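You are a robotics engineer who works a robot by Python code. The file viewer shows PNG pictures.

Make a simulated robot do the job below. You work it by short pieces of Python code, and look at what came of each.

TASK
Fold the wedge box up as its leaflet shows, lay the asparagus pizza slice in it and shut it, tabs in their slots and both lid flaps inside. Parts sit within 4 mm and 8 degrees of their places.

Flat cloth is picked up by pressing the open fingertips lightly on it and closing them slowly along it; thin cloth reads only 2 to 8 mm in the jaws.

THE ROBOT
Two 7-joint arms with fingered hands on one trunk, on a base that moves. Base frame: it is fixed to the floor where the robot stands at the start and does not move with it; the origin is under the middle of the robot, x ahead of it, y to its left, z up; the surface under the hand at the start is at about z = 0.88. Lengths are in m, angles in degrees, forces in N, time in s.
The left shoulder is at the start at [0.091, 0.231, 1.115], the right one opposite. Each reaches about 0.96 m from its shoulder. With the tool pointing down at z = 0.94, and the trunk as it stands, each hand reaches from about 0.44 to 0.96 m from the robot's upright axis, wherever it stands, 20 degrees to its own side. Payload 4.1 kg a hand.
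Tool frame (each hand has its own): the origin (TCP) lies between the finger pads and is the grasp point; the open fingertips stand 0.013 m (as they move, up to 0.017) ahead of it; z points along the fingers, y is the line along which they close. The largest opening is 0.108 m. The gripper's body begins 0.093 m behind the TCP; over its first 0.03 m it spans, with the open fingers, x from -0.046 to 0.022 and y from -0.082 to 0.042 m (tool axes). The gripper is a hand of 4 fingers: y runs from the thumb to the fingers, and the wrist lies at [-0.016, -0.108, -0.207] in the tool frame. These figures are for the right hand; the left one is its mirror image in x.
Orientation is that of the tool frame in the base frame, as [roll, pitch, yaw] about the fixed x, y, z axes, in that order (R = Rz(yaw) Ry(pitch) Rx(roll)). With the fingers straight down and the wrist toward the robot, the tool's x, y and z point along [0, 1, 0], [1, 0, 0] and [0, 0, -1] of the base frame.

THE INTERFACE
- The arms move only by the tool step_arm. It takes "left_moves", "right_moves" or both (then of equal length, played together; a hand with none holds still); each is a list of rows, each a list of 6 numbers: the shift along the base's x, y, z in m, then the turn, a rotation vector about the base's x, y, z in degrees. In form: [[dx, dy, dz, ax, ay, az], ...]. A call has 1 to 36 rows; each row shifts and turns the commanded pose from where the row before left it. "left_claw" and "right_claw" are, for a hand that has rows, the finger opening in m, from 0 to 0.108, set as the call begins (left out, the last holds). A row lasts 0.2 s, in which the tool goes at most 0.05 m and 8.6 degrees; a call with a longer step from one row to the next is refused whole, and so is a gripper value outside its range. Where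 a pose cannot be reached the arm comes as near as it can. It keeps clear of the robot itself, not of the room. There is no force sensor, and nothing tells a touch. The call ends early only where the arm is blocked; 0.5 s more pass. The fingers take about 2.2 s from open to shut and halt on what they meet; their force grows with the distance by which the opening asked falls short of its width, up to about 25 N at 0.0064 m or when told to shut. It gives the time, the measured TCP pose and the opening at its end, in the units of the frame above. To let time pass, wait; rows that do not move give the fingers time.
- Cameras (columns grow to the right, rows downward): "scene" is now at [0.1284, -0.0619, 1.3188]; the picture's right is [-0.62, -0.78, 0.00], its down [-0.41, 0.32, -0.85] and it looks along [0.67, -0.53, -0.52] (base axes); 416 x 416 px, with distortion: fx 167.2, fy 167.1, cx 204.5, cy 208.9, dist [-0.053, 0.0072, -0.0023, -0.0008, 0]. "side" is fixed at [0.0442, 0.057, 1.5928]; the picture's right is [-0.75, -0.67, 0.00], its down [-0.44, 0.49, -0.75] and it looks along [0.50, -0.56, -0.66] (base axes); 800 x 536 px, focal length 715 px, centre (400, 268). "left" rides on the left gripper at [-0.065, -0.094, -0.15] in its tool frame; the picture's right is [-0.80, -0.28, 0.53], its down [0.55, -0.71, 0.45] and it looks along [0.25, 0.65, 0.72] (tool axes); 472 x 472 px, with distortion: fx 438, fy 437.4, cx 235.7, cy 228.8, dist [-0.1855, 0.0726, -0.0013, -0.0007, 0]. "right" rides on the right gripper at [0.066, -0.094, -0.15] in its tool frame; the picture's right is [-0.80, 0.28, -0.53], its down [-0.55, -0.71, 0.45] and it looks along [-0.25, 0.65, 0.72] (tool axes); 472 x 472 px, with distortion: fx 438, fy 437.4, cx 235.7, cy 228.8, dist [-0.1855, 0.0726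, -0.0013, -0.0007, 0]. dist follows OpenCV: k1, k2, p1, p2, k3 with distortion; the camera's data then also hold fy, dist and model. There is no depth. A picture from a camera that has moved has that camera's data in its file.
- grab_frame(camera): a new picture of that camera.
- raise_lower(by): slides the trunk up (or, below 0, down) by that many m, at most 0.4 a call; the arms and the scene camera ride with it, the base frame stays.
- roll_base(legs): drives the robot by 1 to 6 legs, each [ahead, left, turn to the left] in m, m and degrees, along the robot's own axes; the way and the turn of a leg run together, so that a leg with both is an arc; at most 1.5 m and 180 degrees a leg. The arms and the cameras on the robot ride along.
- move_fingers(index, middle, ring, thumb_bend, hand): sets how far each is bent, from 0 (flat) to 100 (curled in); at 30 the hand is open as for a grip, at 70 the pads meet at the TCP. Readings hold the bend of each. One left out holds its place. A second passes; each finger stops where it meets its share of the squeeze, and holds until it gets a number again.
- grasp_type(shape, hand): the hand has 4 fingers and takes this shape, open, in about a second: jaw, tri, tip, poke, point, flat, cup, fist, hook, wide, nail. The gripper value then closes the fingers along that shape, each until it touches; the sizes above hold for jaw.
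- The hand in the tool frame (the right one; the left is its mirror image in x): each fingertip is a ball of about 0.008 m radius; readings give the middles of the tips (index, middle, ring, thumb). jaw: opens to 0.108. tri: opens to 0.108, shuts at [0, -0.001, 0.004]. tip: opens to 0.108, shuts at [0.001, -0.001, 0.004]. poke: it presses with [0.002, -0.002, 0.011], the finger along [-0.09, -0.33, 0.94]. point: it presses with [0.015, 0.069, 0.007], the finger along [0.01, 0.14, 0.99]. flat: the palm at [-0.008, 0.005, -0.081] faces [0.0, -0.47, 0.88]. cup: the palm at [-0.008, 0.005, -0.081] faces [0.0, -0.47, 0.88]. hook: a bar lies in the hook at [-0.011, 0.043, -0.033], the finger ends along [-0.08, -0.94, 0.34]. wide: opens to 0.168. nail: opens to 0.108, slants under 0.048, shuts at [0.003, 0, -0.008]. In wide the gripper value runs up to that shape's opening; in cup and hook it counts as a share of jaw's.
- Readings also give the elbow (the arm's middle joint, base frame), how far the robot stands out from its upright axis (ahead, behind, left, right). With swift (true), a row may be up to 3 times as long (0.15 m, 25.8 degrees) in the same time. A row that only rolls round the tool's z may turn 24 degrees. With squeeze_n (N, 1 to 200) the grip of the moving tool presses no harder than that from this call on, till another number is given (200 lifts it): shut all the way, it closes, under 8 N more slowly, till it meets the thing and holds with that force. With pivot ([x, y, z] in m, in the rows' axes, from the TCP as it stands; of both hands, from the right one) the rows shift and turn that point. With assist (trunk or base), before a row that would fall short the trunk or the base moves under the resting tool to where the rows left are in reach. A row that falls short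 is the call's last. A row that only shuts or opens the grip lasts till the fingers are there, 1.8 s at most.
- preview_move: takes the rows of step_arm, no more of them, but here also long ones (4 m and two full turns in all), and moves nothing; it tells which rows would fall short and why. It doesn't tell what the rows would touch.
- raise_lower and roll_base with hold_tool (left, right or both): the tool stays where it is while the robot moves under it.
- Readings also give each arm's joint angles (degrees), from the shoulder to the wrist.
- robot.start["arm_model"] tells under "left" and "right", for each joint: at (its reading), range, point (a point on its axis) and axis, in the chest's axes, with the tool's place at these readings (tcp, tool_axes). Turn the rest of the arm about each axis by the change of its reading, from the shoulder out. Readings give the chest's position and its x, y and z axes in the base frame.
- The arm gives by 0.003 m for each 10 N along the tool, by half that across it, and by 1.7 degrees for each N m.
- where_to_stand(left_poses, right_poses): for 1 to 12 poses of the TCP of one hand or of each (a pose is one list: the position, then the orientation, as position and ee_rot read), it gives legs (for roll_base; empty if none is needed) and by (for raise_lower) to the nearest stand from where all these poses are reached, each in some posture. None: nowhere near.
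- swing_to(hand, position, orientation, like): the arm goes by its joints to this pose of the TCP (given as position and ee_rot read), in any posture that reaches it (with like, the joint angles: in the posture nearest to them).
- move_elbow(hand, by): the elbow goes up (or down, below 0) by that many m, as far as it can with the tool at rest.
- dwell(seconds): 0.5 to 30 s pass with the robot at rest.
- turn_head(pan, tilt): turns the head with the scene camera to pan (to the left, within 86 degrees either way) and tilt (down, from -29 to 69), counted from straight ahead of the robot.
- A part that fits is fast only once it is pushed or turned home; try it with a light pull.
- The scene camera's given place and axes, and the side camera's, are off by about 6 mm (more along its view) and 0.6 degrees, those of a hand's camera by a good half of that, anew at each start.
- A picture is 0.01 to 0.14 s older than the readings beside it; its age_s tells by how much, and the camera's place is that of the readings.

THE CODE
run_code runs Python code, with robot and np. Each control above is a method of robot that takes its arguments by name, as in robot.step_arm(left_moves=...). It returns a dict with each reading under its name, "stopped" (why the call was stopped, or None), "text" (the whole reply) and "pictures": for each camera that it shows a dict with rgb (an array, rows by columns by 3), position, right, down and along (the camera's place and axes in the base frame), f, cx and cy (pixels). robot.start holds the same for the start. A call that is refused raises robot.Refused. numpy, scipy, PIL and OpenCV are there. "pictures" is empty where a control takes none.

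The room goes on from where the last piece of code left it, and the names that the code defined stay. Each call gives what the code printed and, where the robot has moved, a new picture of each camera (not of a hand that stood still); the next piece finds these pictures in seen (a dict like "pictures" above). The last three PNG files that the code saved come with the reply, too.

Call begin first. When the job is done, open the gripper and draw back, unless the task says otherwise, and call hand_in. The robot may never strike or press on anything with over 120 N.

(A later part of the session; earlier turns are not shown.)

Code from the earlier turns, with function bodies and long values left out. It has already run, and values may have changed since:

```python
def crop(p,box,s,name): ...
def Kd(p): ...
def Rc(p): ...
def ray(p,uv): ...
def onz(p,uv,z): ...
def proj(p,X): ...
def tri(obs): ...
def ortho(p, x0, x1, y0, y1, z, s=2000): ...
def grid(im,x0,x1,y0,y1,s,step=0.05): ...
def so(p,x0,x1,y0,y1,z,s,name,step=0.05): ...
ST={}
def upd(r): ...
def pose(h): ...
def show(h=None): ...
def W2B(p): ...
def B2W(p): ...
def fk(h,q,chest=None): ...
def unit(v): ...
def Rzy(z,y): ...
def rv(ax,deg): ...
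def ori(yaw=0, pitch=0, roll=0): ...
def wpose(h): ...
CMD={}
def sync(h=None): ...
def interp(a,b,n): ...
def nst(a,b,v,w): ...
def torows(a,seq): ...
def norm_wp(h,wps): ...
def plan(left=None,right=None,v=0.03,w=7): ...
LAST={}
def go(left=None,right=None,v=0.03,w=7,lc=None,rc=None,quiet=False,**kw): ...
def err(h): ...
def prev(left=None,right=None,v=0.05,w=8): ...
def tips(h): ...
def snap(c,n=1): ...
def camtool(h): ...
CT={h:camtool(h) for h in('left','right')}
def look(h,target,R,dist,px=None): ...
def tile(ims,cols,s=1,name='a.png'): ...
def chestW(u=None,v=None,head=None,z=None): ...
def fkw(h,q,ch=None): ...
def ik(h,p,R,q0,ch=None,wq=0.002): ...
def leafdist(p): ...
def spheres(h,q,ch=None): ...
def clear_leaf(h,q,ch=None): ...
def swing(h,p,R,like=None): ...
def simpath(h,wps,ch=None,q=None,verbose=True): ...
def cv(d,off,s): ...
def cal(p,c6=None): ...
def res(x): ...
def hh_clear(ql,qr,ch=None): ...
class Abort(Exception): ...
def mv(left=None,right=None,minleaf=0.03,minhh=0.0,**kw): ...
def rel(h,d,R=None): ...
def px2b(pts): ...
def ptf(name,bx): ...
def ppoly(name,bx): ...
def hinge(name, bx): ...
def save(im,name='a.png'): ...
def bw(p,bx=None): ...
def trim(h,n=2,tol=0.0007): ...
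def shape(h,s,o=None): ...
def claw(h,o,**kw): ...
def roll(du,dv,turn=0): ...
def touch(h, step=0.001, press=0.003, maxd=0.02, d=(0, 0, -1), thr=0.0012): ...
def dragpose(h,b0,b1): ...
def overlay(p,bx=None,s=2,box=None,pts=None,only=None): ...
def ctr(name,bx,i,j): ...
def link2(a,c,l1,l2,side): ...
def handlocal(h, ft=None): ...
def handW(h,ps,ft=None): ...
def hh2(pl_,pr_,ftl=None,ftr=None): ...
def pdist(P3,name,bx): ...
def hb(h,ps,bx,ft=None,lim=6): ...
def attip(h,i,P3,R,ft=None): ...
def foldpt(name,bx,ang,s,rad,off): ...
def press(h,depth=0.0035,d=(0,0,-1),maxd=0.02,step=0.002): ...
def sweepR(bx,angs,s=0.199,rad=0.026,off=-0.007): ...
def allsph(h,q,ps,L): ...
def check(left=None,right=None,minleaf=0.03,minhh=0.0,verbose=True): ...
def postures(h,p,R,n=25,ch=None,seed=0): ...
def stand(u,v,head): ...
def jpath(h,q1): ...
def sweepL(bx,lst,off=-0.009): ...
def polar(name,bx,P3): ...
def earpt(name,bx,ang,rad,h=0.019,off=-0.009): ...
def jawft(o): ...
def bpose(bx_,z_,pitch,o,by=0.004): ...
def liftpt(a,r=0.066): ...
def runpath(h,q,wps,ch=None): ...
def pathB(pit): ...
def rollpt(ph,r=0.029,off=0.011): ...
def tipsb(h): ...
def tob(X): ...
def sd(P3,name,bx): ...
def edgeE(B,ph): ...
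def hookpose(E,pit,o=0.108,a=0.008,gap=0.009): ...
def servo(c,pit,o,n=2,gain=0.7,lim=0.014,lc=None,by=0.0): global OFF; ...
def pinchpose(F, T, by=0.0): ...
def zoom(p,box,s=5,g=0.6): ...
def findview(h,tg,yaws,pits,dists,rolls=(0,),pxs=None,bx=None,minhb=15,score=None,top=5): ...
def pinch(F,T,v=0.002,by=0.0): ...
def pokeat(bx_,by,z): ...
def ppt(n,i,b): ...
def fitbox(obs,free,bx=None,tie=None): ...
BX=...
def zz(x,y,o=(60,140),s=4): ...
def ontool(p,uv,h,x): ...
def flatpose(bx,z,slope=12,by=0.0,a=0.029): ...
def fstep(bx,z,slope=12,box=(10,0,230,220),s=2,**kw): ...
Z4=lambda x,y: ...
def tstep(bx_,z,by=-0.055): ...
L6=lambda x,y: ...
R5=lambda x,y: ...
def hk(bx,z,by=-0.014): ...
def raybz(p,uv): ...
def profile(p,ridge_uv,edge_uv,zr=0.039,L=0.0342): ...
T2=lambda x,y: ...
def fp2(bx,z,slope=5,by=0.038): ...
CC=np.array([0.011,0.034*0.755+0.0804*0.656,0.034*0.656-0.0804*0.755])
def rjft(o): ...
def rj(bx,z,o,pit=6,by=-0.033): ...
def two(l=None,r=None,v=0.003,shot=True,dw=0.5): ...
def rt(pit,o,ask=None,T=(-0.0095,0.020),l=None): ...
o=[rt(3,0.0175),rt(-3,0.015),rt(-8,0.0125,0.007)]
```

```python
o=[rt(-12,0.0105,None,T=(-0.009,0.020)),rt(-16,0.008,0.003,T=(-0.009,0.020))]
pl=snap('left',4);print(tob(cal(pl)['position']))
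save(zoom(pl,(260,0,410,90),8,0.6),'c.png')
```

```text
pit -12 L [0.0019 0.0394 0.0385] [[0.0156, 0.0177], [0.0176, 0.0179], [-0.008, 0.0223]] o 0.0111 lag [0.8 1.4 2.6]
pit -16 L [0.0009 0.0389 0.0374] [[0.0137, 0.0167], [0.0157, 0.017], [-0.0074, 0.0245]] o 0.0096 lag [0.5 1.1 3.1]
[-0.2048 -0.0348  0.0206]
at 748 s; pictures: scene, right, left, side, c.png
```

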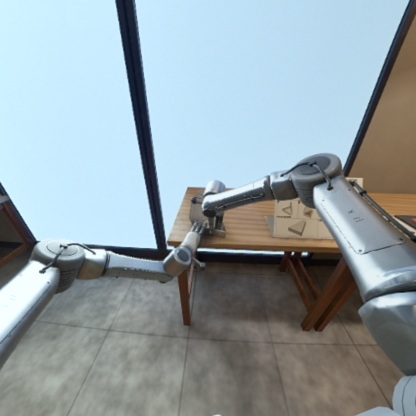

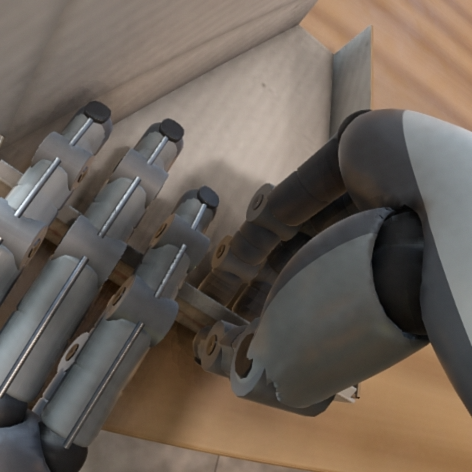

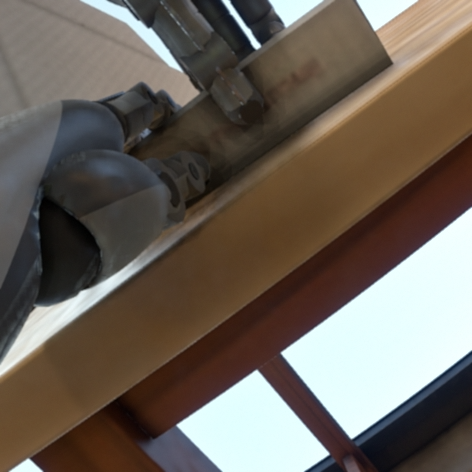

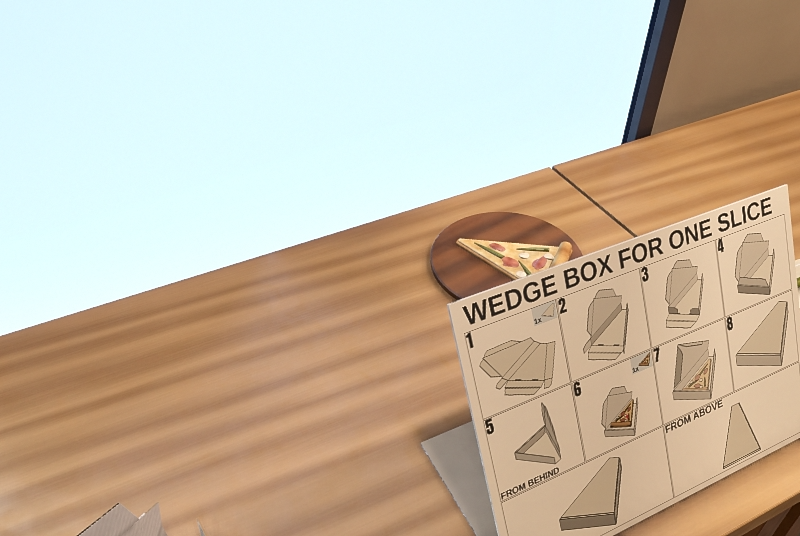

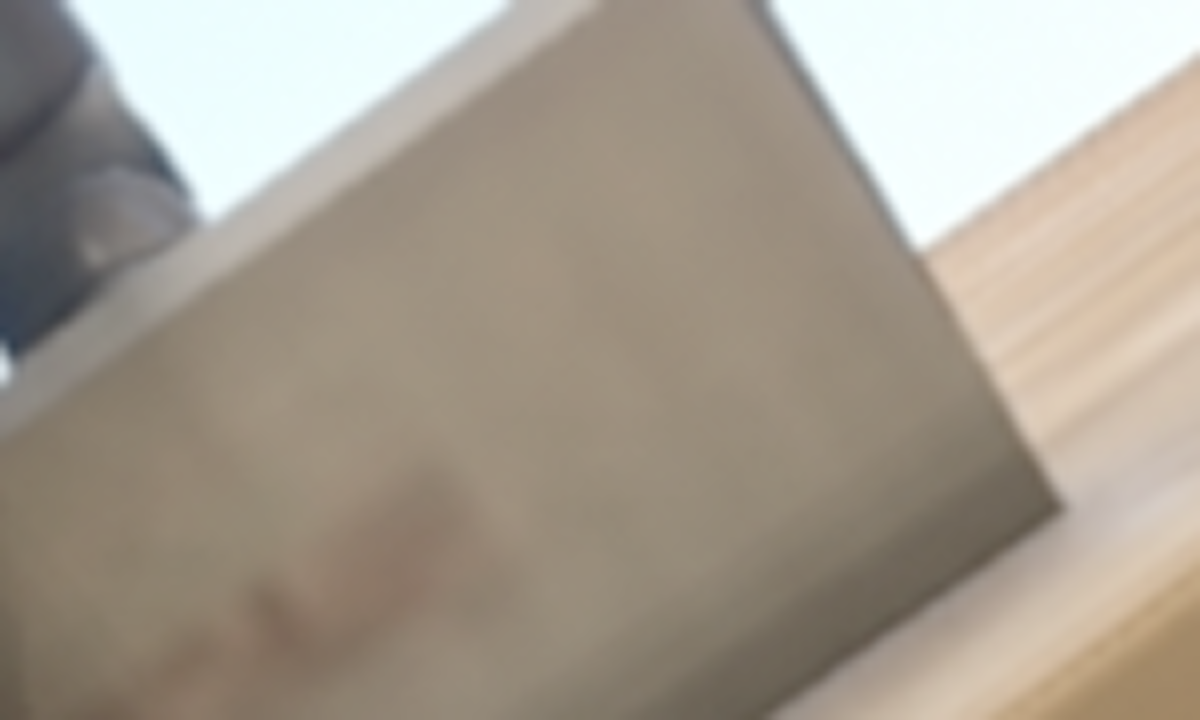

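```python
def band(n=3):
    p=snap('left',n);LAST['pl']=p;return zoom(p,(250,0,380,80),5,0.6)
ims=[band()]
for z in (0.031,0.027,0.024):
    go(left=fp2(0.0035,z),v=0.002,quiet=True);upd(robot.dwell(seconds=1.0))
    p,R=wpose('left');print(z,tob(p+R.apply(CC)).round(4),tipsb('right')[[0,1,3]][:,[0,2]].round(4).tolist(),ST['right_opening'])
    ims.append(band())
tile(ims,2,1,'c.png')
```

```text
0.031 [0.0015 0.0396 0.0383] [[0.0138, 0.0169], [0.0158, 0.0171], [-0.0074, 0.0246]] 0.009
0.027 [0.0011 0.0386 0.0354] [[0.0136, 0.0169], [0.0155, 0.0171], [-0.0076, 0.0246]] 0.0091
0.024 [0.0016 0.0392 0.0371] [[0.0126, 0.0166], [0.013, 0.0167], [-0.0086, 0.0243]] 0.009
at 754 s; pictures: scene, side, c.png
```

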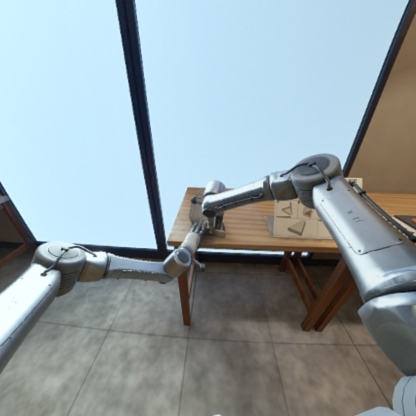

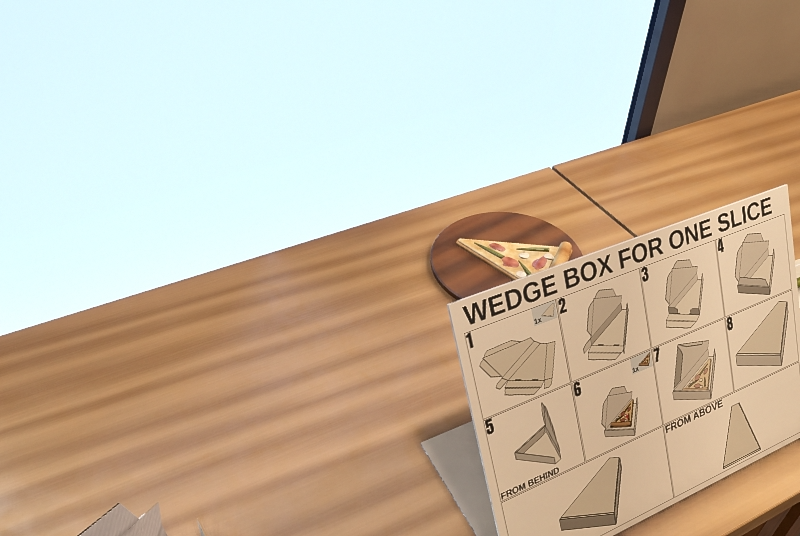

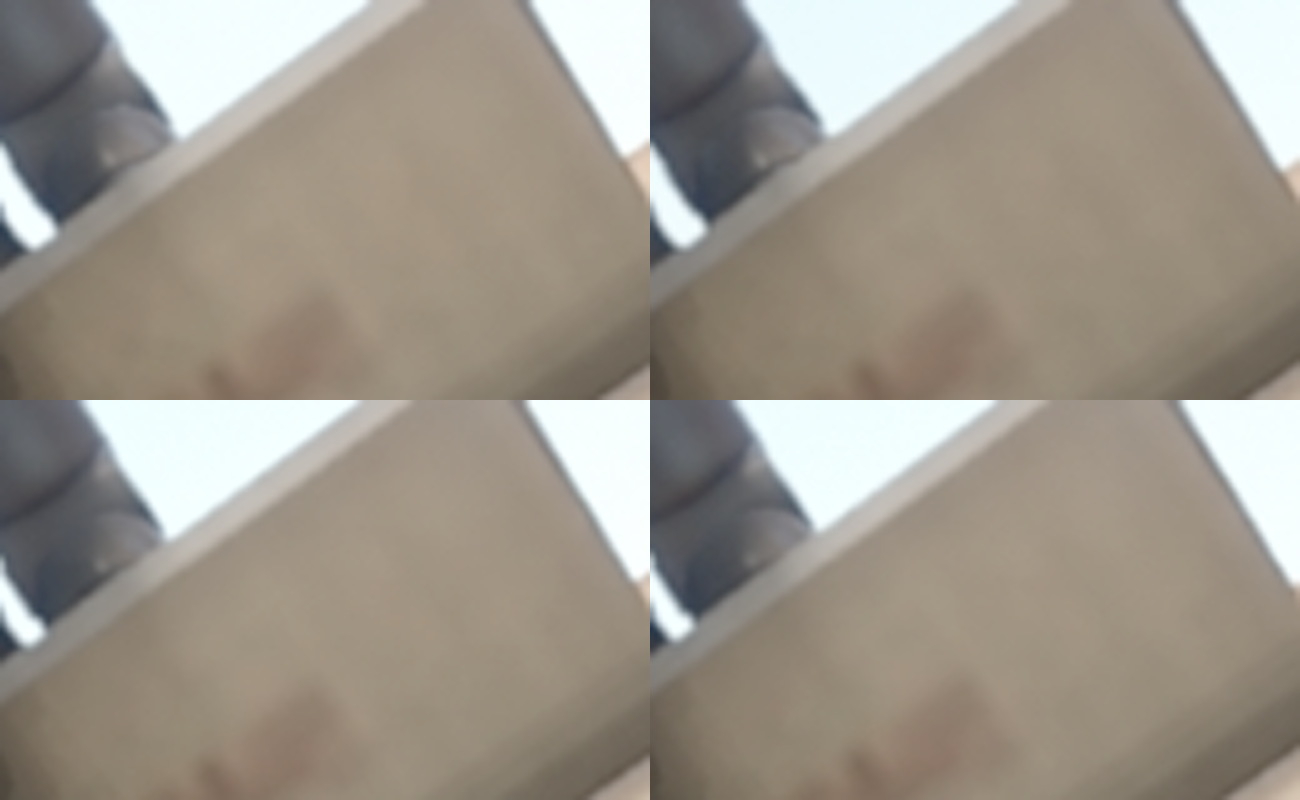

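```python
go(left=fp2(0.003,0.033),v=0.003,quiet=True)
ps=attip('right',3,bw((-0.012,-0.0232,0.024)),ori(BX['yaw'],-14),rjft(0.03))
go(right=(wpose('right')[0]+bw([0.003,0,0])-bw([0,0,0]),CMD['right'][1]),rc=0.016,v=0.002,quiet=True);upd(robot.dwell(seconds=0.6))
print(tipsb('right').round(4))
go(right=ps,rc=0.03,v=0.002,quiet=True);upd(robot.dwell(seconds=0.6))
print(tipsb('right').round(4))
go(right=[rel('right',[0,0,0.03]),rel('right',[0.02,-0.01,0.06])],v=0.008,quiet=True)
pr=snap('right',2);i1=band()
go(left=fp2(0.002,0.040),v=0.002,quiet=True);go(left=fp2(0.0,0.047),v=0.003,quiet=True);upd(robot.dwell(seconds=1.0))
pr2=snap('right',2);i2=band()
tile([zoom(pr,(0,230,260,472),2.4),zoom(pr2,(0,230,260,472),2.4),i1,i2],2,1,'c.png')
```

```text
[[ 0.0168 -0.0153  0.0169]
 [ 0.0171 -0.0323  0.0172]
 [ 0.0155 -0.0509  0.0208]
 [-0.0095 -0.0224  0.0255]]
[[ 0.0315 -0.0121  0.0132]
 [ 0.031  -0.0318  0.0127]
 [ 0.0317 -0.0503  0.0167]
 [-0.0145 -0.0228  0.0245]]
at 764 s; pictures: scene, right, left, side, c.png
```

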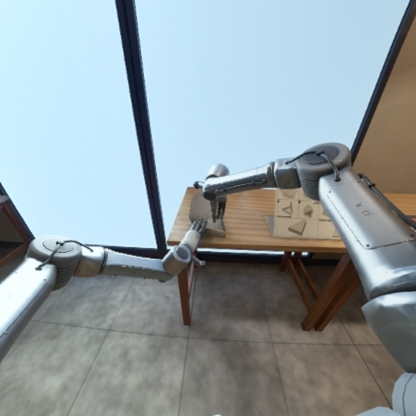

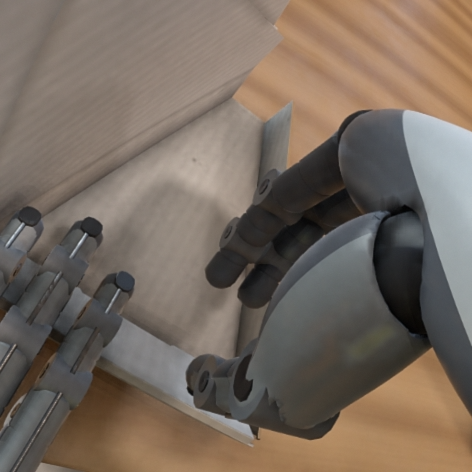

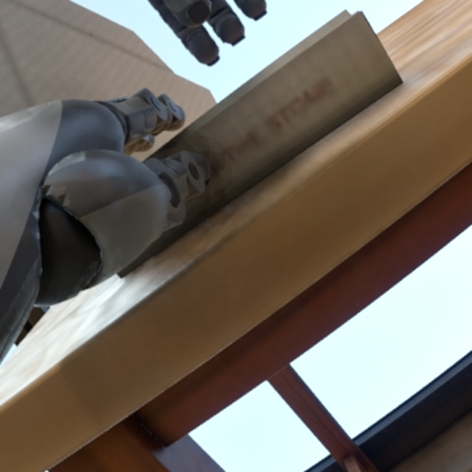

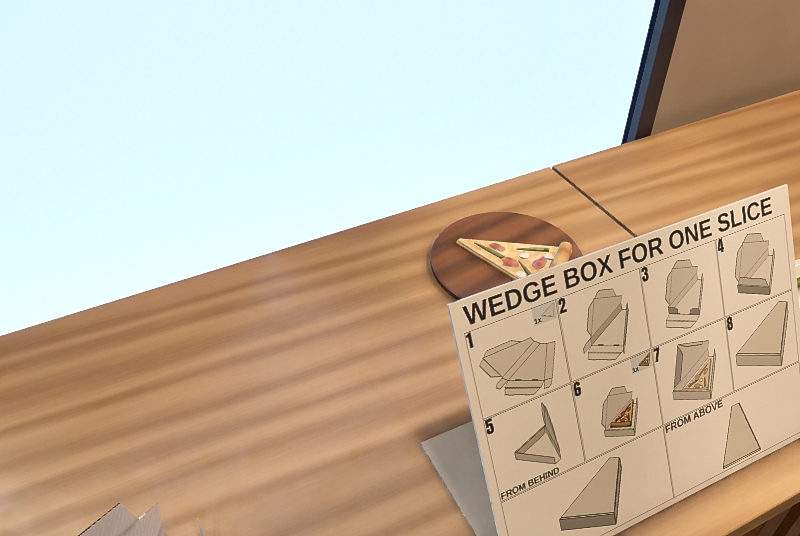

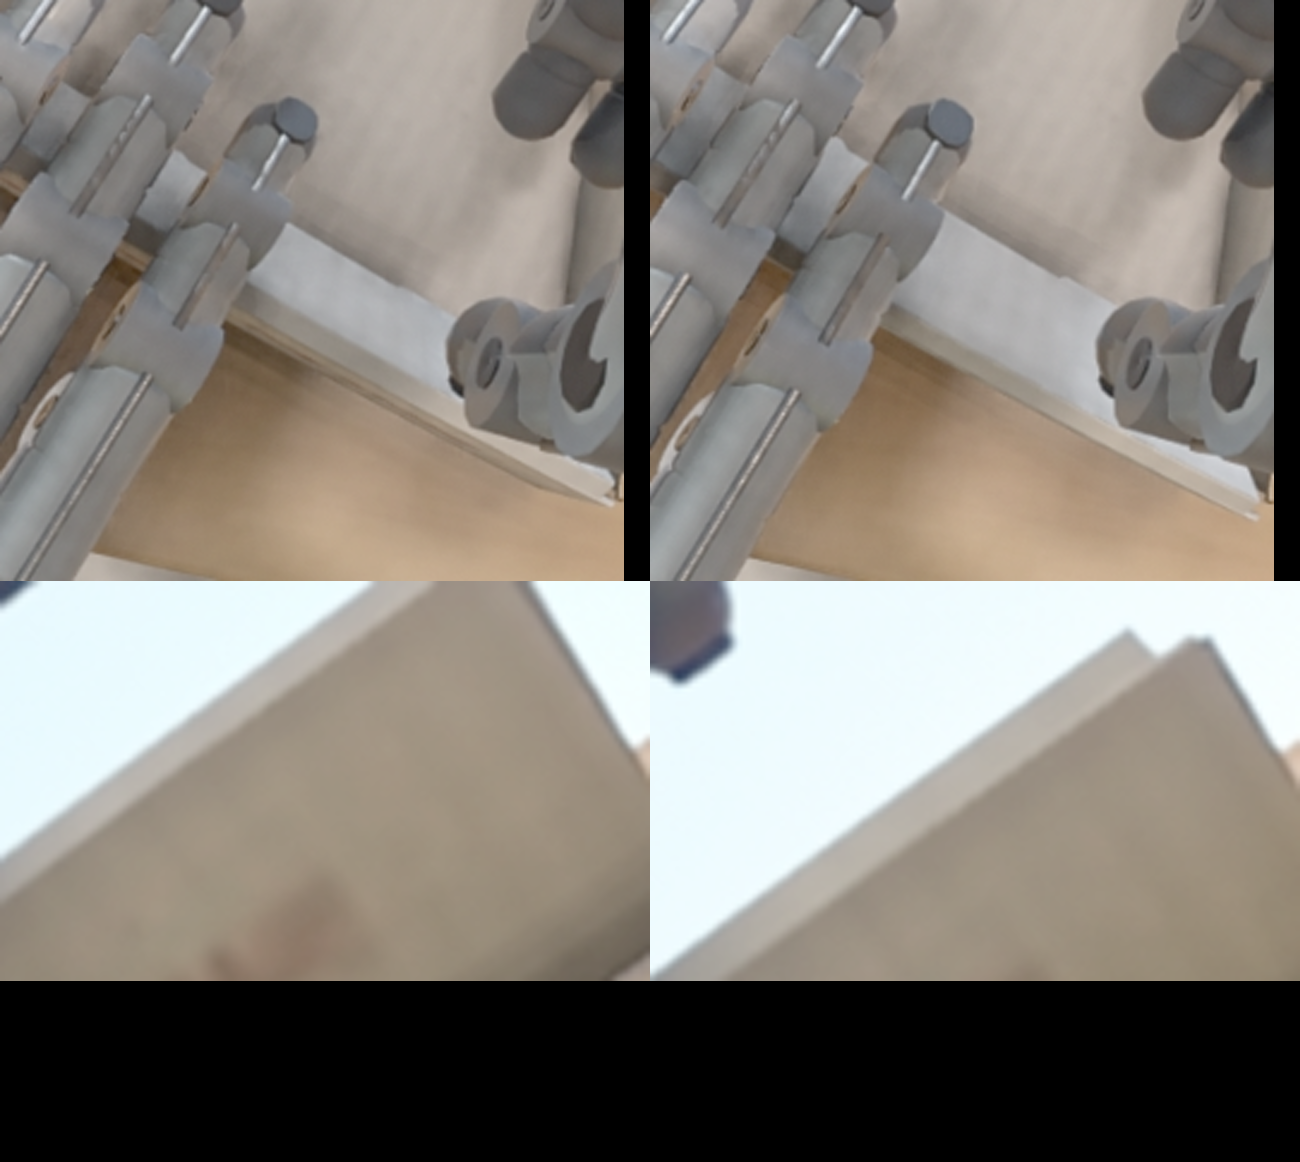

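```python
BX.update(B=86,s=52,I=88)
mv(left=[fp2(-0.02,0.06),fp2(-0.06,0.09)],right=[rel('right',[0,-0.03,0.03]),rel('right',[0.0,-0.09,0.05])],minhh=0.002)
tgL=bw([0.002,0.08,0.034])
VL=findview('left',tgL,range(-110,-19,15),range(0,76,15),(0.13,0.16,0.19),rolls=(-45,-30,-15,0,15,30,45),pxs=[(345,220),(380,330),(380,120)],minhb=12,score=lambda c:-np.linalg.norm((tob(c)-[-0.01,0.22,0.05])*[1.5,0.6,1]),top=8)
```

```text
left at [0.1696 0.1949 0.8935] err mm [1.  1.4 1.2] deg [ 0.1 -0.  -0. ] bend [0.0, 0.0, 0.0, 30.0] elb [-0.15  0.54  1.14] q [  80   35 -107  100  -15  -56  121]
right at [0.2865 0.0222 1.012 ] err mm [-0.6  1.2  0.7] deg [-0.3 -0.2  0.2] bend [59.0, 59.0, 59.0, 58.0] elb [-0.03 -0.2   1.32] q [ 105   54 -109   85   91  -62   78]
(np.float64(-0.15038710906984687), -35, 0, 15, 0.13, (380, 120), array([-0.0821,  0.1069,  0.1294]))
(np.float64(-0.1516278508985805), -35, 30, 0, 0.13, (380, 120), array([-0.1053,  0.1433,  0.0713]))
(np.float64(-0.1545825561730263), -20, 15, -15, 0.13, (345, 220), array([-0.0936,  0.115 ,  0.1149]))
(np.float64(-0.1581320674926844), -20, 15, 0, 0.13, (380, 330), array([-0.0762,  0.0762,  0.1378]))
(np.float64(-0.15815123063412342), -20, 30, -15, 0.13, (380, 330), array([-0.0959,  0.1105,  0.1138]))
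(np.float64(-0.1582704582203387), -95, 0, 45, 0.13, (380, 330), array([-0.0982,  0.1143,  0.1094]))
(np.float64(-0.16039476018995588), -20, 30, -15, 0.13, (380, 120), array([-0.1111,  0.1364,  0.0645]))
(np.float64(-0.16105501804235525), -35, 15, 15, 0.13, (380, 120), array([-0.1022,  0.1151,  0.1033]))
at 766 s; pictures: scene, right, left, side
```

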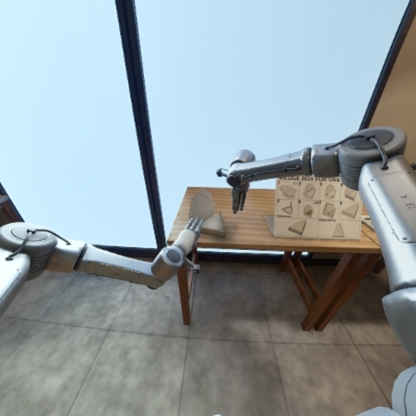

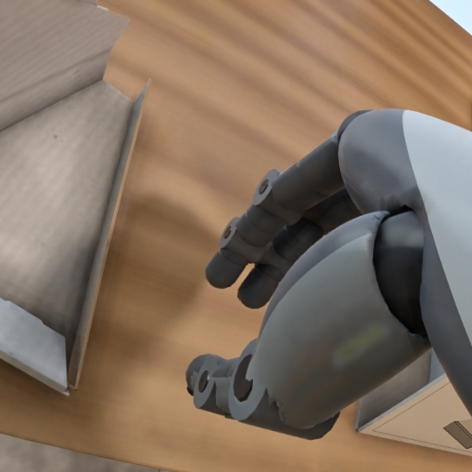

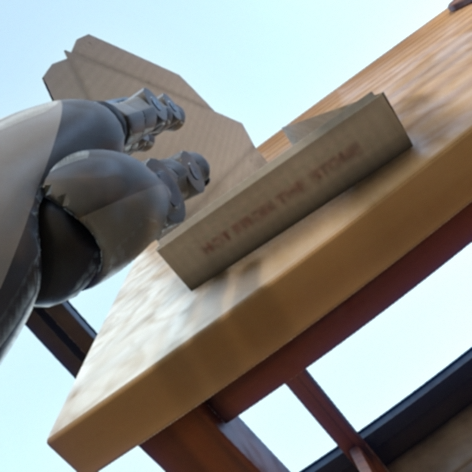

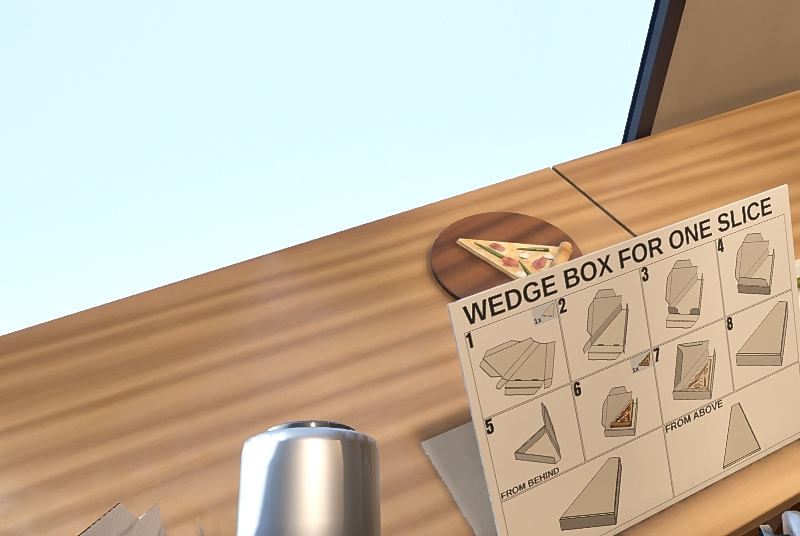

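```python
VL=findview('left',tgL,range(-75,-34,5),range(10,61,10),(0.11,0.13,0.15),rolls=(-30,-15,0,15,30),pxs=[(345,220),(420,330),(420,100),(440,220)],minhb=10,score=lambda c:-np.linalg.norm((tob(c)-[-0.01,0.2,0.055])*[1.5,0.6,1]),top=8)
```

```text
(np.float64(-0.12145148496128726), -35, 10, 15, 0.11, (420, 100), array([-0.0762,  0.1151,  0.103 ]))
(np.float64(-0.121476751771094), -50, 10, 30, 0.11, (420, 100), array([-0.0772,  0.1168,  0.1009]))
(np.float64(-0.12221327602236125), -55, 30, 30, 0.11, (420, 100), array([-0.0868,  0.1355,  0.0677]))
(np.float64(-0.12314533314950776), -35, 10, 15, 0.11, (440, 220), array([-0.0663,  0.0952,  0.1189]))
(np.float64(-0.12536737095088263), -40, 20, 15, 0.11, (440, 220), array([-0.0769,  0.1073,  0.1057]))
(np.float64(-0.1258179217837496), -50, 20, 30, 0.11, (420, 100), array([-0.0854,  0.123 ,  0.0851]))
(np.float64(-0.12680593377700425), -40, 30, 15, 0.11, (420, 100), array([-0.0892,  0.1302,  0.0695]))
(np.float64(-0.1268566833305138), -45, 10, 30, 0.11, (420, 100), array([-0.0801,  0.1097,  0.1009]))
at 766 s; pictures: none, as the robot has not moved
```

```python
ps=VL[2][7];print(ps[0],hb('left',ps,BX,lim=25))
a=(CMD['left'][0]+[-0.03,0.04,0.03],CMD['left'][1]);b_=(ps[0]+[-0.04,0.03,0.02],ps[1])
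for t in np.linspace(0,1,6):
    from scipy.spatial.transform import Slerp,Rotation as Rot
    Rm=Slerp([0,1],Rot.concatenate([a[1],b_[1]]))(t);print(hb('left',(a[0]+(b_[0]-a[0])*t,Rm),BX,lim=15),end=' ')
mv(left=[a,b_,ps])
pl=snap('left',3);save(overlay(pl,None,2),'c.png');save(zoom(pl,(340,20,472,200),5,0.6),'d.png')
```

```text
[0.3884 0.266  0.9107] {'lid': {'f0tip': 15, 'f0d': 15, 'f0m': 15}, 'fS': {'f0tip': 24}, 'fB': {'palm': 16, 'f0p': 24}}
{} {} {'fB': {'f1tip': 3, 'f2tip': 4, 'f1d': 5}} {'lid': {'f1d': -2, 'f1tip': -2, 'f1m': 7}, 'fB': {'f1m': -6, 'f1d': -4, 'f1tip': 0}} {'lid': {'f0m': -5, 'f0tip': -4, 'f0d': -4}, 'fB': {'f0p': -5, 'f0m': -5, 'f0d': 0}} {} left at [0.3919 0.2666 0.9088] err mm [ 3.5  0.6 -1.9] deg [-0.2 -0.1 -0.2] bend [0.0, 0.0, 0.0, 30.0] elb [-0.13  0.36  1.06] q [ 72   5 -48  10 -38  27  63]
at 770 s; pictures: scene, left, side, c.png, d.png
```

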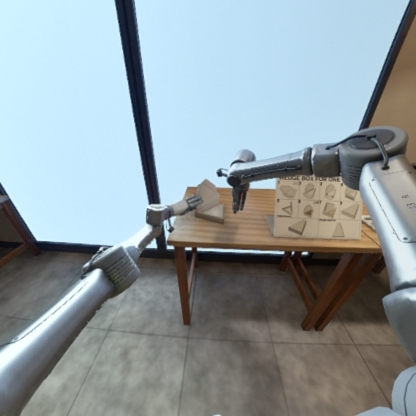

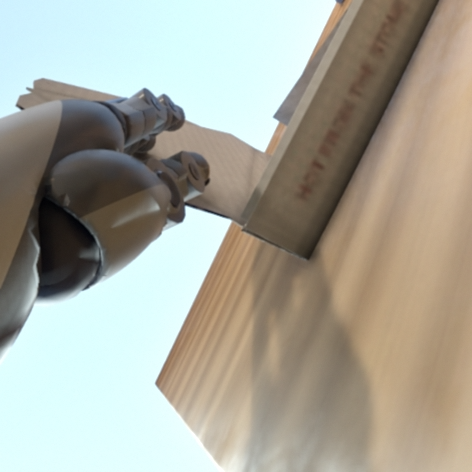

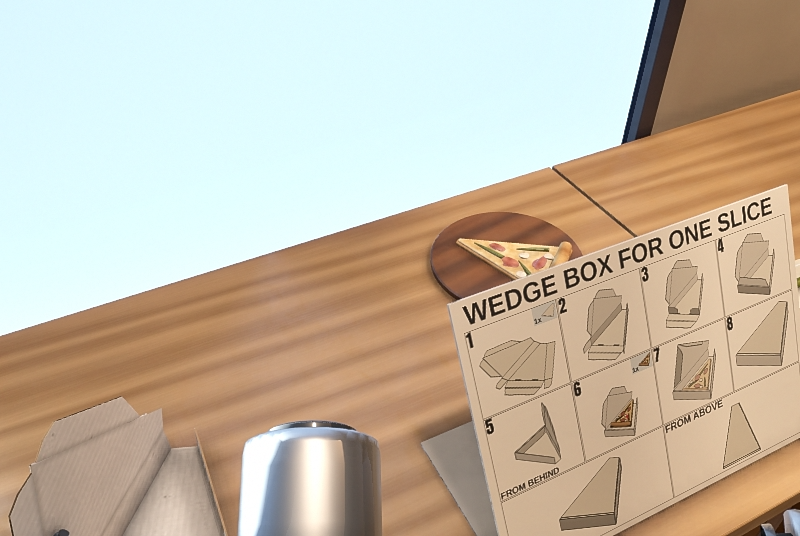

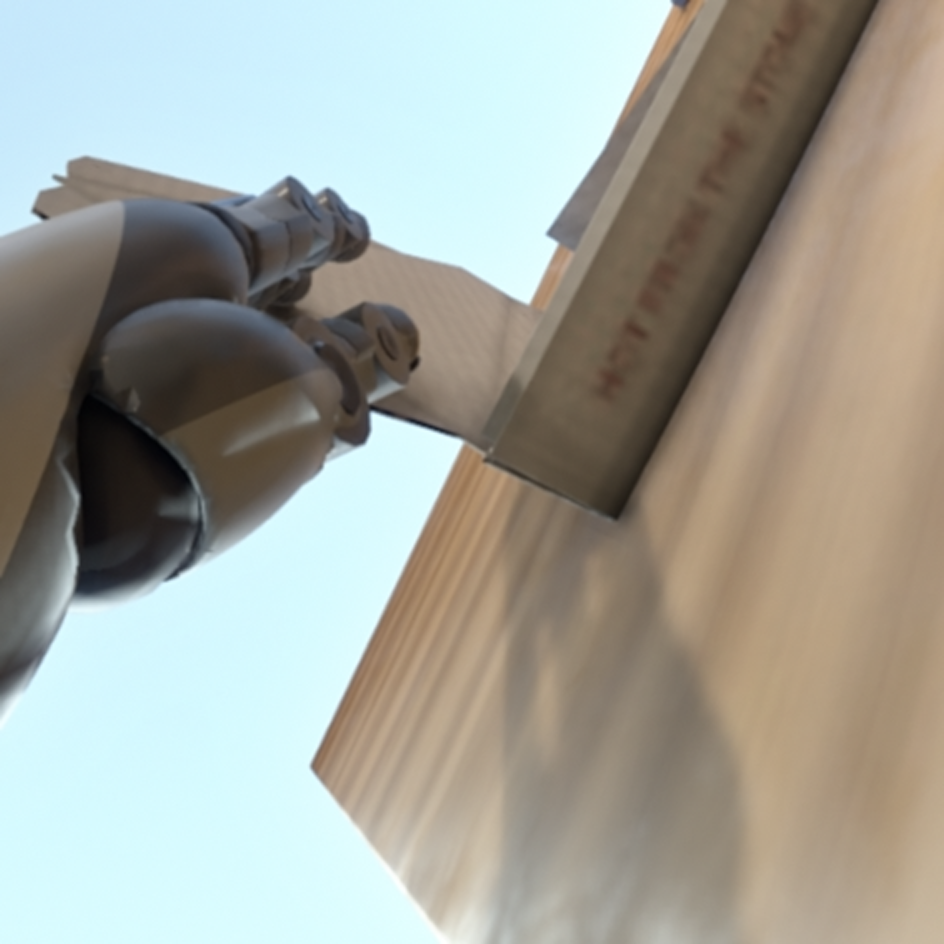

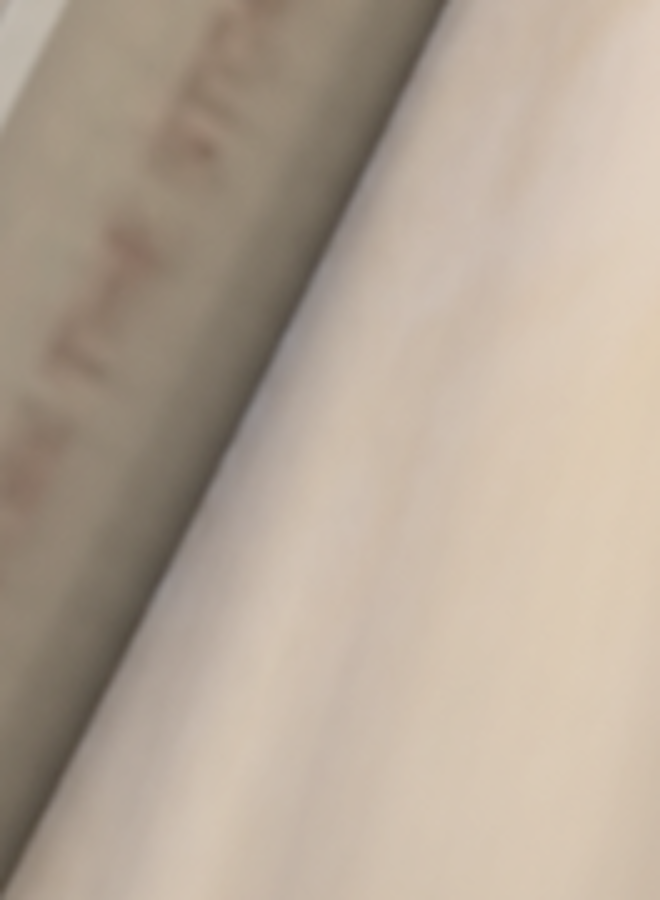

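```python
psd=snap('side',3);pr=snap('right',2)
save(zoom(psd,(0,380,260,536),4,0.8),'c.png')
obs=[(pl,'B','o0',(617/2,519/2)),(pl,'B','o3',(486/2,460/2)),(pl,'R',1,(547/2,234/2)),(psd,'base',3,(171,449)),(psd,'base',2,(197,446)),(psd,'R',1,(196,431))]
b=fitbox(obs,['u','v','yaw','B'])
tile([overlay(pl,b,1.3),overlay(pr,b,1.3)],2,1,'d.png');save(overlay(psd,b,4,(0,380,260,536)),'e.png')
```

```text
{'u': 0.379, 'v': 0.1476, 'yaw': -21.7666, 'B': 102.7477} res [ 0.9  3.3  2.3 -1.2  2.3  0.7 -2.3 -0.4  4.   0.2 -1.6 -2.7]
at 770 s; pictures: c.png, d.png, e.png
```

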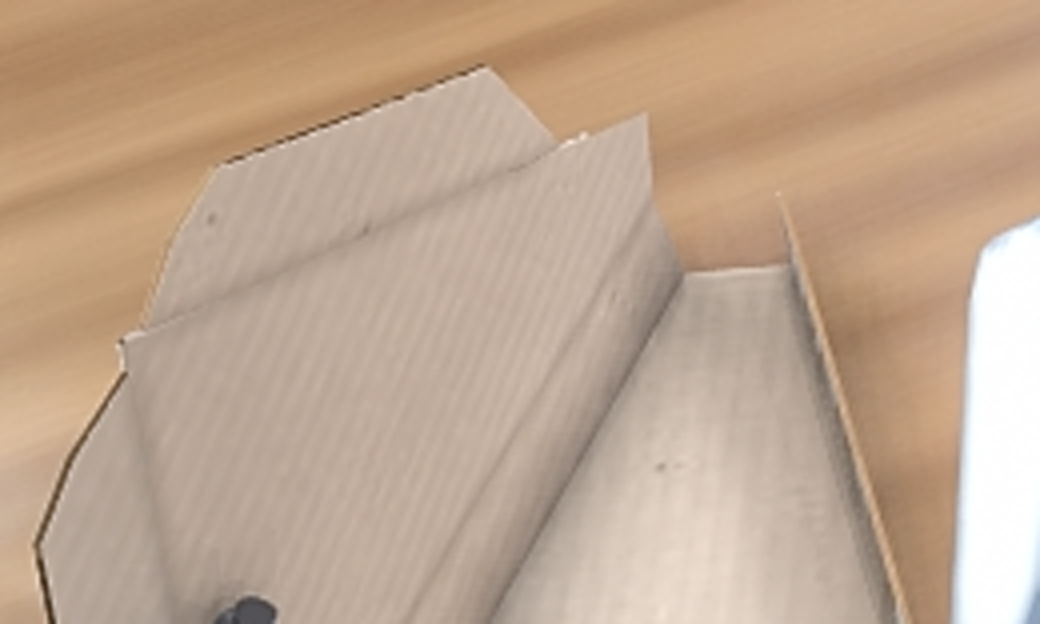

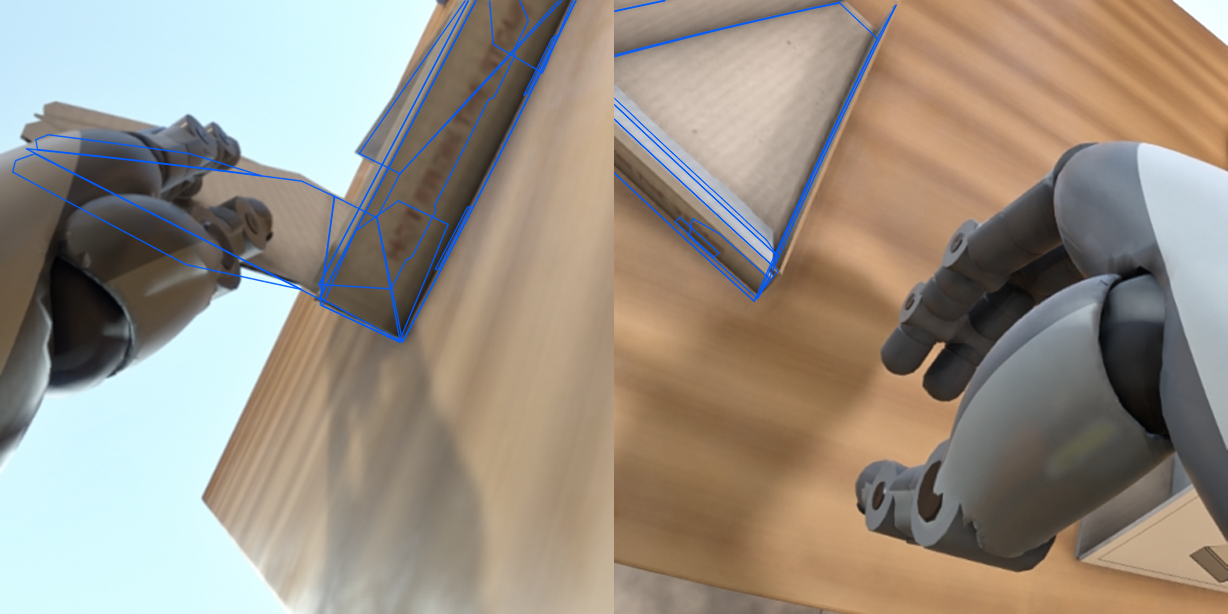

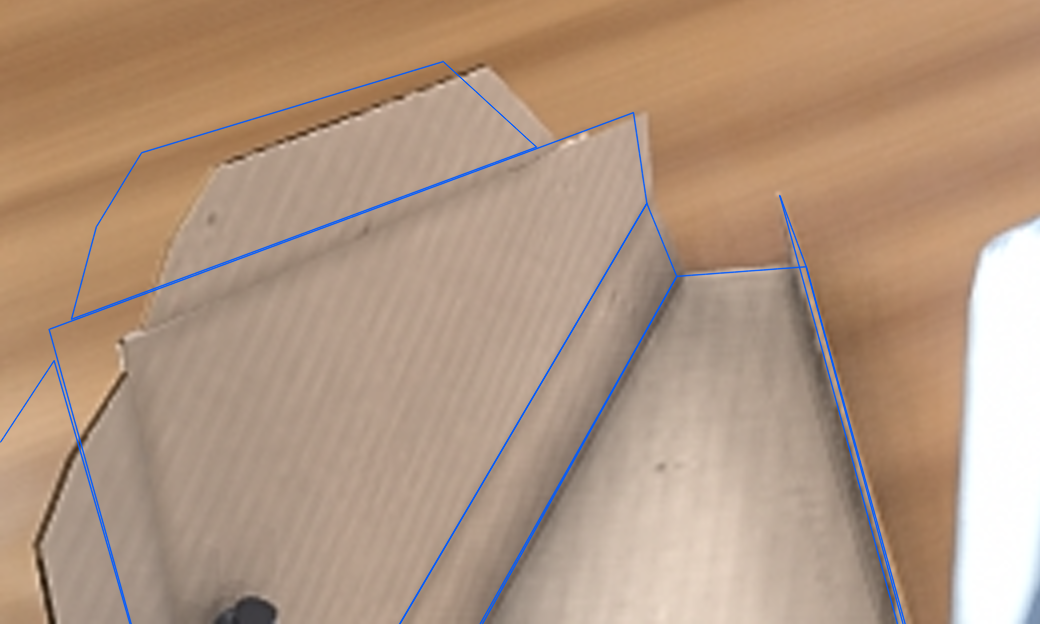

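```python
S4=lambda x,y:zz(x,y,(0,380),4)
BX.update(b);BX['B']=86
obs=[(pl,'B','o0',(617/2,519/2)),(pl,'R',1,(547/2,234/2)),(psd,'base',3,S4(684,275)),(psd,'base',2,S4(795,264)),(psd,'R',1,S4(779,192)),(psd,'lid',2,S4(122,342)),(psd,'lid',1,S4(647,115)),(psd,'L',1,S4(653,205)),(psd,'fS',1,S4(487,68)),(psd,'fS',2,S4(218,168)),(pl,'lid',2,(54/2,175/2)),(pr,'B','o1',((757-614)/1.3,300/1.3)),(pr,'base',3,((841-614)/1.3,2/1.3))]
b=fitbox(obs,['u','v','yaw','L','lid','R','fS']);BX.update(b)
print(hb('left',wpose('left'),BX,lim=20),tipsb('left').round(3))
from scipy.spatial.transform import Slerp,Rotation as Rot
def boxclear(left=None,right=None,bx=None,lim=4):
    seq=plan(left,right,0.006,2);worst={}
    for h in seq:
        if (left if h=='left' else right) is None: continue
        for i,ps in enumerate(seq[h]):
            for n,o in hb(h,ps,bx or BX,lim=lim).items():
                for k,d in o.items():
                    if d<worst.get((h,n),(99,))[0]: worst[(h,n)]=(d,k,'%d/%d'%(i,len(seq[h])))
    return worst
def mvs(left=None,right=None,lim=4,ignore=(),bx=None,**kw):
    w=boxclear(left,right,bx,lim);w={k:v for k,v in w.items() if k[1] not in ignore}
    if w: print('BOX/TABLE TOO NEAR',w);raise Abort('box')
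    mv(left=left,right=right,**kw)
print(boxclear(left=rel('left',[-0.10,0,0.0]),lim=10))
```

```text
{'u': 0.3797, 'v': 0.1459, 'yaw': -21.1902, 'L': 92.7431, 'lid': -5.529, 'R': 91.1277, 'fS': 1.8348} res [ 2.9  1.1  1.9  1.1 -2.4 -0.5  2.2 -0.5  0.  -0.4  0.1 -0.7  0.2 -0.7  0.2 -0.8  0.3 -0.6  0.1 -1.5  0.1  0.  -1.2  1.2 -1.6 -0.9]
{'lid': {'f1tip': 0, 'f1d': 0, 'f1m': 4}, 'fB': {'f1m': 0, 'f1d': 1, 'f2m': 2}} [[ 0.022  0.052  0.096]
 [ 0.039  0.068  0.107]
 [ 0.036  0.091  0.117]
 [-0.017  0.074  0.072]]
{('left', 'lid'): (3, 'f2tip', '0/17'), ('left', 'fB'): (-8, 'f2tip', '2/17')}
at 770 s; pictures: none, as the robot has not moved
```

```python
P0,R0_=wpose('left');print(R0_.apply([0,0.755,0.656]))
res=[]
for az in range(110,181,5):
    for el in (-10,0,10,20,30,45):
        d=np.array([np.cos(np.radians(az))*np.cos(np.radians(el)),np.sin(np.radians(az))*np.cos(np.radians(el)),np.sin(np.radians(el))])
        m=[min([min(o.values()) for o in hb('left',(P0+d*t,R0_),BX,lim=30).values()]+[30]) for t in np.arange(0.004,0.09,0.008)]
        res.append((min(m),sum(m),az,el,m))
res.sort(reverse=True)
for r in res[:5]: print(r)
```

```text
[ 0.8049 -0.5832 -0.1113]
(0, 124, 150, 20, [0, 1, 1, 1, 2, 7, 11, 17, 24, 30, 30])
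(0, 123, 150, 10, [0, 1, 1, 1, 2, 7, 11, 17, 23, 30, 30])
(0, 122, 150, 30, [0, 1, 1, 1, 2, 7, 11, 16, 23, 30, 30])
(0, 113, 150, 0, [0, 1, 1, 1, 1, 6, 10, 15, 21, 27, 30])
(0, 113, 145, 20, [0, 1, 1, 2, 3, 4, 8, 14, 21, 29, 30])
at 770 s; pictures: none, as the robot has not moved
```

```python
d=np.array([np.cos(np.radians(150))*np.cos(np.radians(15)),np.sin(np.radians(150))*np.cos(np.radians(15)),np.sin(np.radians(15))])
sync('left');go(left=rel('left',d*0.05),v=0.005,quiet=True);go(left=rel('left',d*0.06),v=0.012)
print(hb('left',wpose('left'),BX,lim=40))
mvs(left=[rel('left',[-0.06,0,0.03]),(np.array([0.14,0.26,0.98]),ori(-12,25))])
psd=snap('side',2);pl=snap('left',2)
save(overlay(psd,BX,4,(0,380,260,536)),'e.png');save(overlay(pl,BX,2),'d.png')
```

```text
left at [0.2975 0.3216 0.9396] err mm [-2.4  1.9  2.3] deg [-0.1 -0.1 -0. ] bend [0.0, 0.0, 0.0, 30.0] elb [-0.19  0.56  1.07] q [ 66  36 -68  61 -55  10 103]
{}
left at [0.1356 0.2615 0.9822] err mm [-4.4  1.5  2.2] deg [0.  0.1 0.3] bend [0.0, 0.0, 0.0, 30.0] elb [-0.19  0.55  1.32] q [ 107   46 -125  114    1  -45  130]
at 776 s; pictures: scene, left, side, e.png, d.png
```

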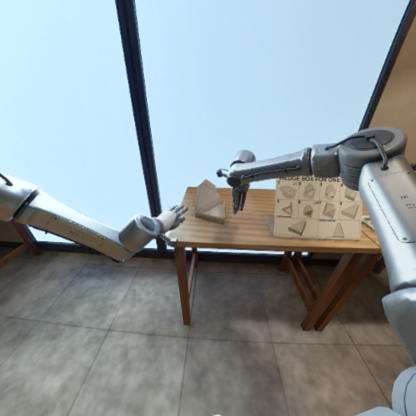

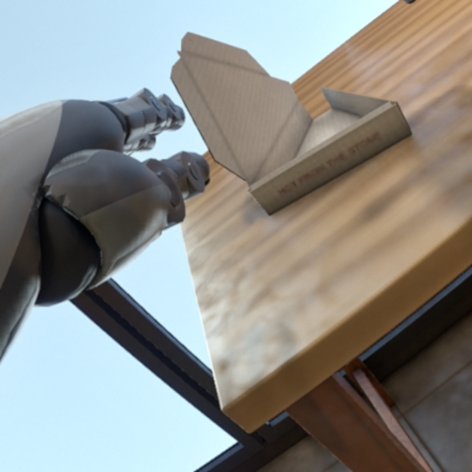

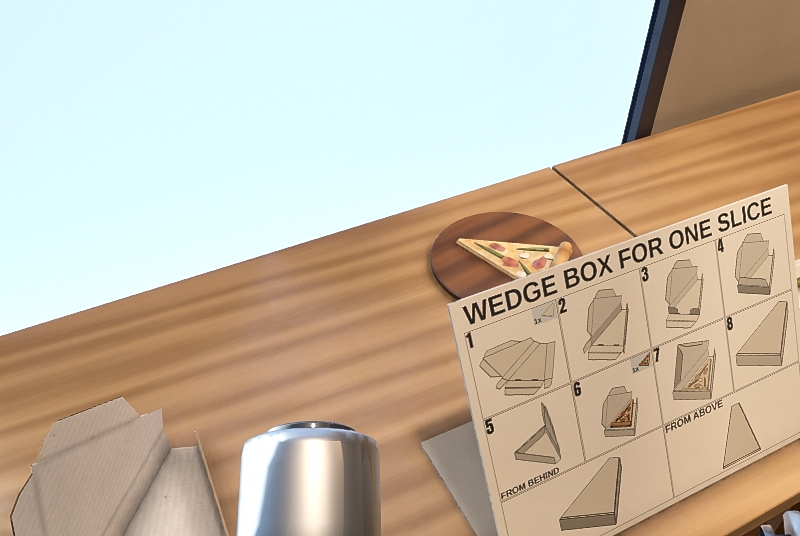

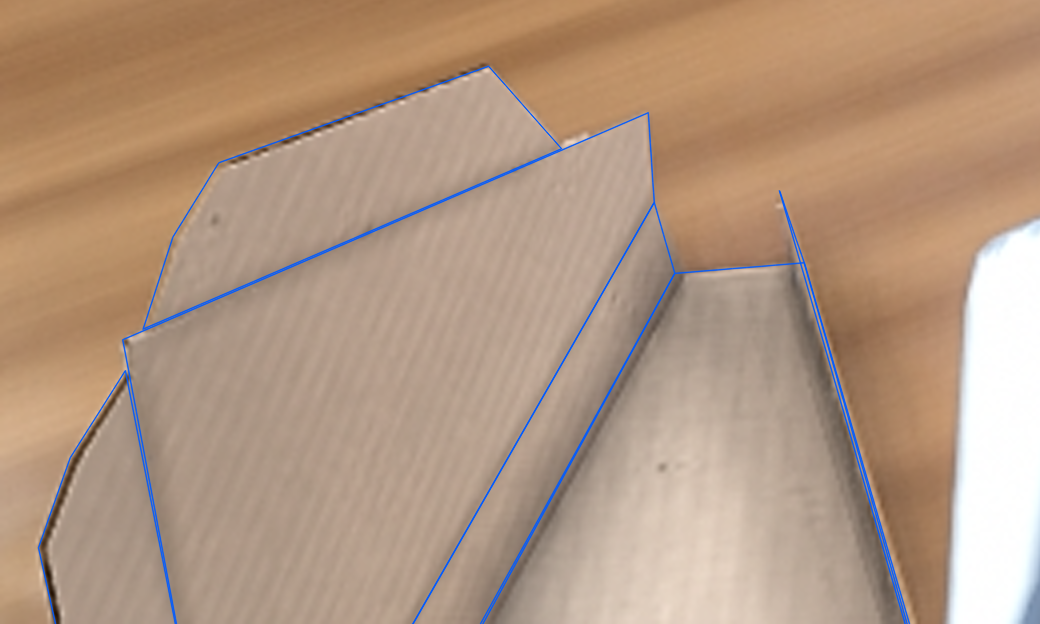

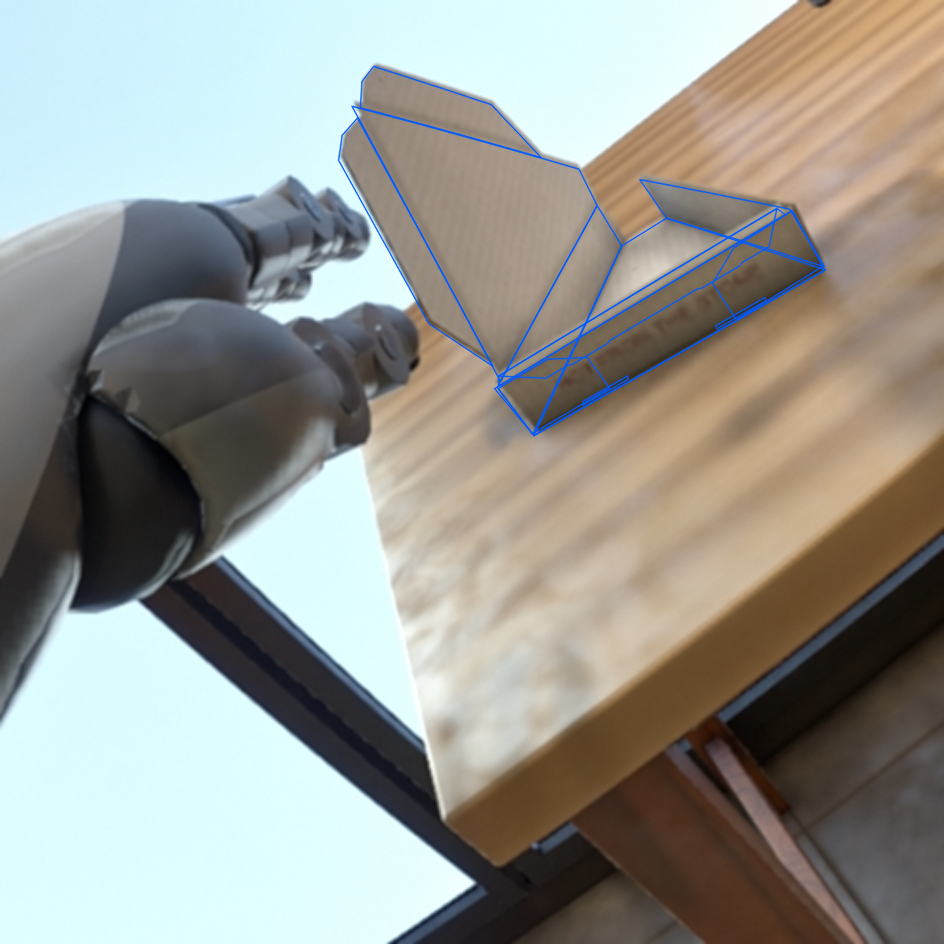

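```python
def rT(T,pit,o,by=0.004): return attip('right',3,bw((T[0],by,T[1])),ori(BX['yaw'],pit),rjft(o))
BX.update(B=86,s=52,I=88)
A1=rT((-0.014,0.09),9,0.028);A2=rT((-0.014,0.035),9,0.028);A3=rT((-0.0135,0.009),9,0.028)
for A in (A1,A2,A3):
    q,e1,e2=ik('right',*A,np.array(ST['right_joint angles'],float));print(np.round(q).astype(int),round(e1,1),hb('right',A,BX,rjft(0.028),lim=10),tob(A[0]+A[1].apply(rjft(0.028)))[:,[0,2]].round(4).tolist())
# left camera: behind the wall at strip height
LV=look('left',bw([0,-0.05,0.03]),ori(BX['yaw']+5,33),0.23,(340,130));print(LV[0],tob(LV[0]+LV[1].apply(CT['left'][0])),hb('left',LV,BX,lim=12),hh2(LV,A3))
```

```text
[  99   27 -116   57   74  -60   98] 0.0 {} [[0.0295, 0.0964], [0.0296, 0.0961], [0.029, 0.0996], [-0.014, 0.09]]
[  95   24 -118   54   71  -57  101] 0.0 {'B': {'ttip': 4, 'td': 9}, 'I': {'ttip': 8}} [[0.0295, 0.0414], [0.0296, 0.0411], [0.029, 0.0446], [-0.014, 0.035]]
[  93   23 -118   52   70  -56  102] 0.0 {'base': {'f1tip': 7, 'f0tip': 7, 'ttip': 8}, 'B': {'ttip': 5, 'td': 9}, 'I': {'f0tip': -3, 'f1tip': -3, 'f2tip': -2}, 'table': {'ttip': 2}} [[0.03, 0.0154], [0.0301, 0.0151], [0.0295, 0.0186], [-0.0135, 0.009]]
[0.3218 0.1943 0.8832] [-0.2249 -0.0556  0.0779] {} (-16, 'ttip', 'tp')
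at 776 s; pictures: none, as the robot has not moved
```

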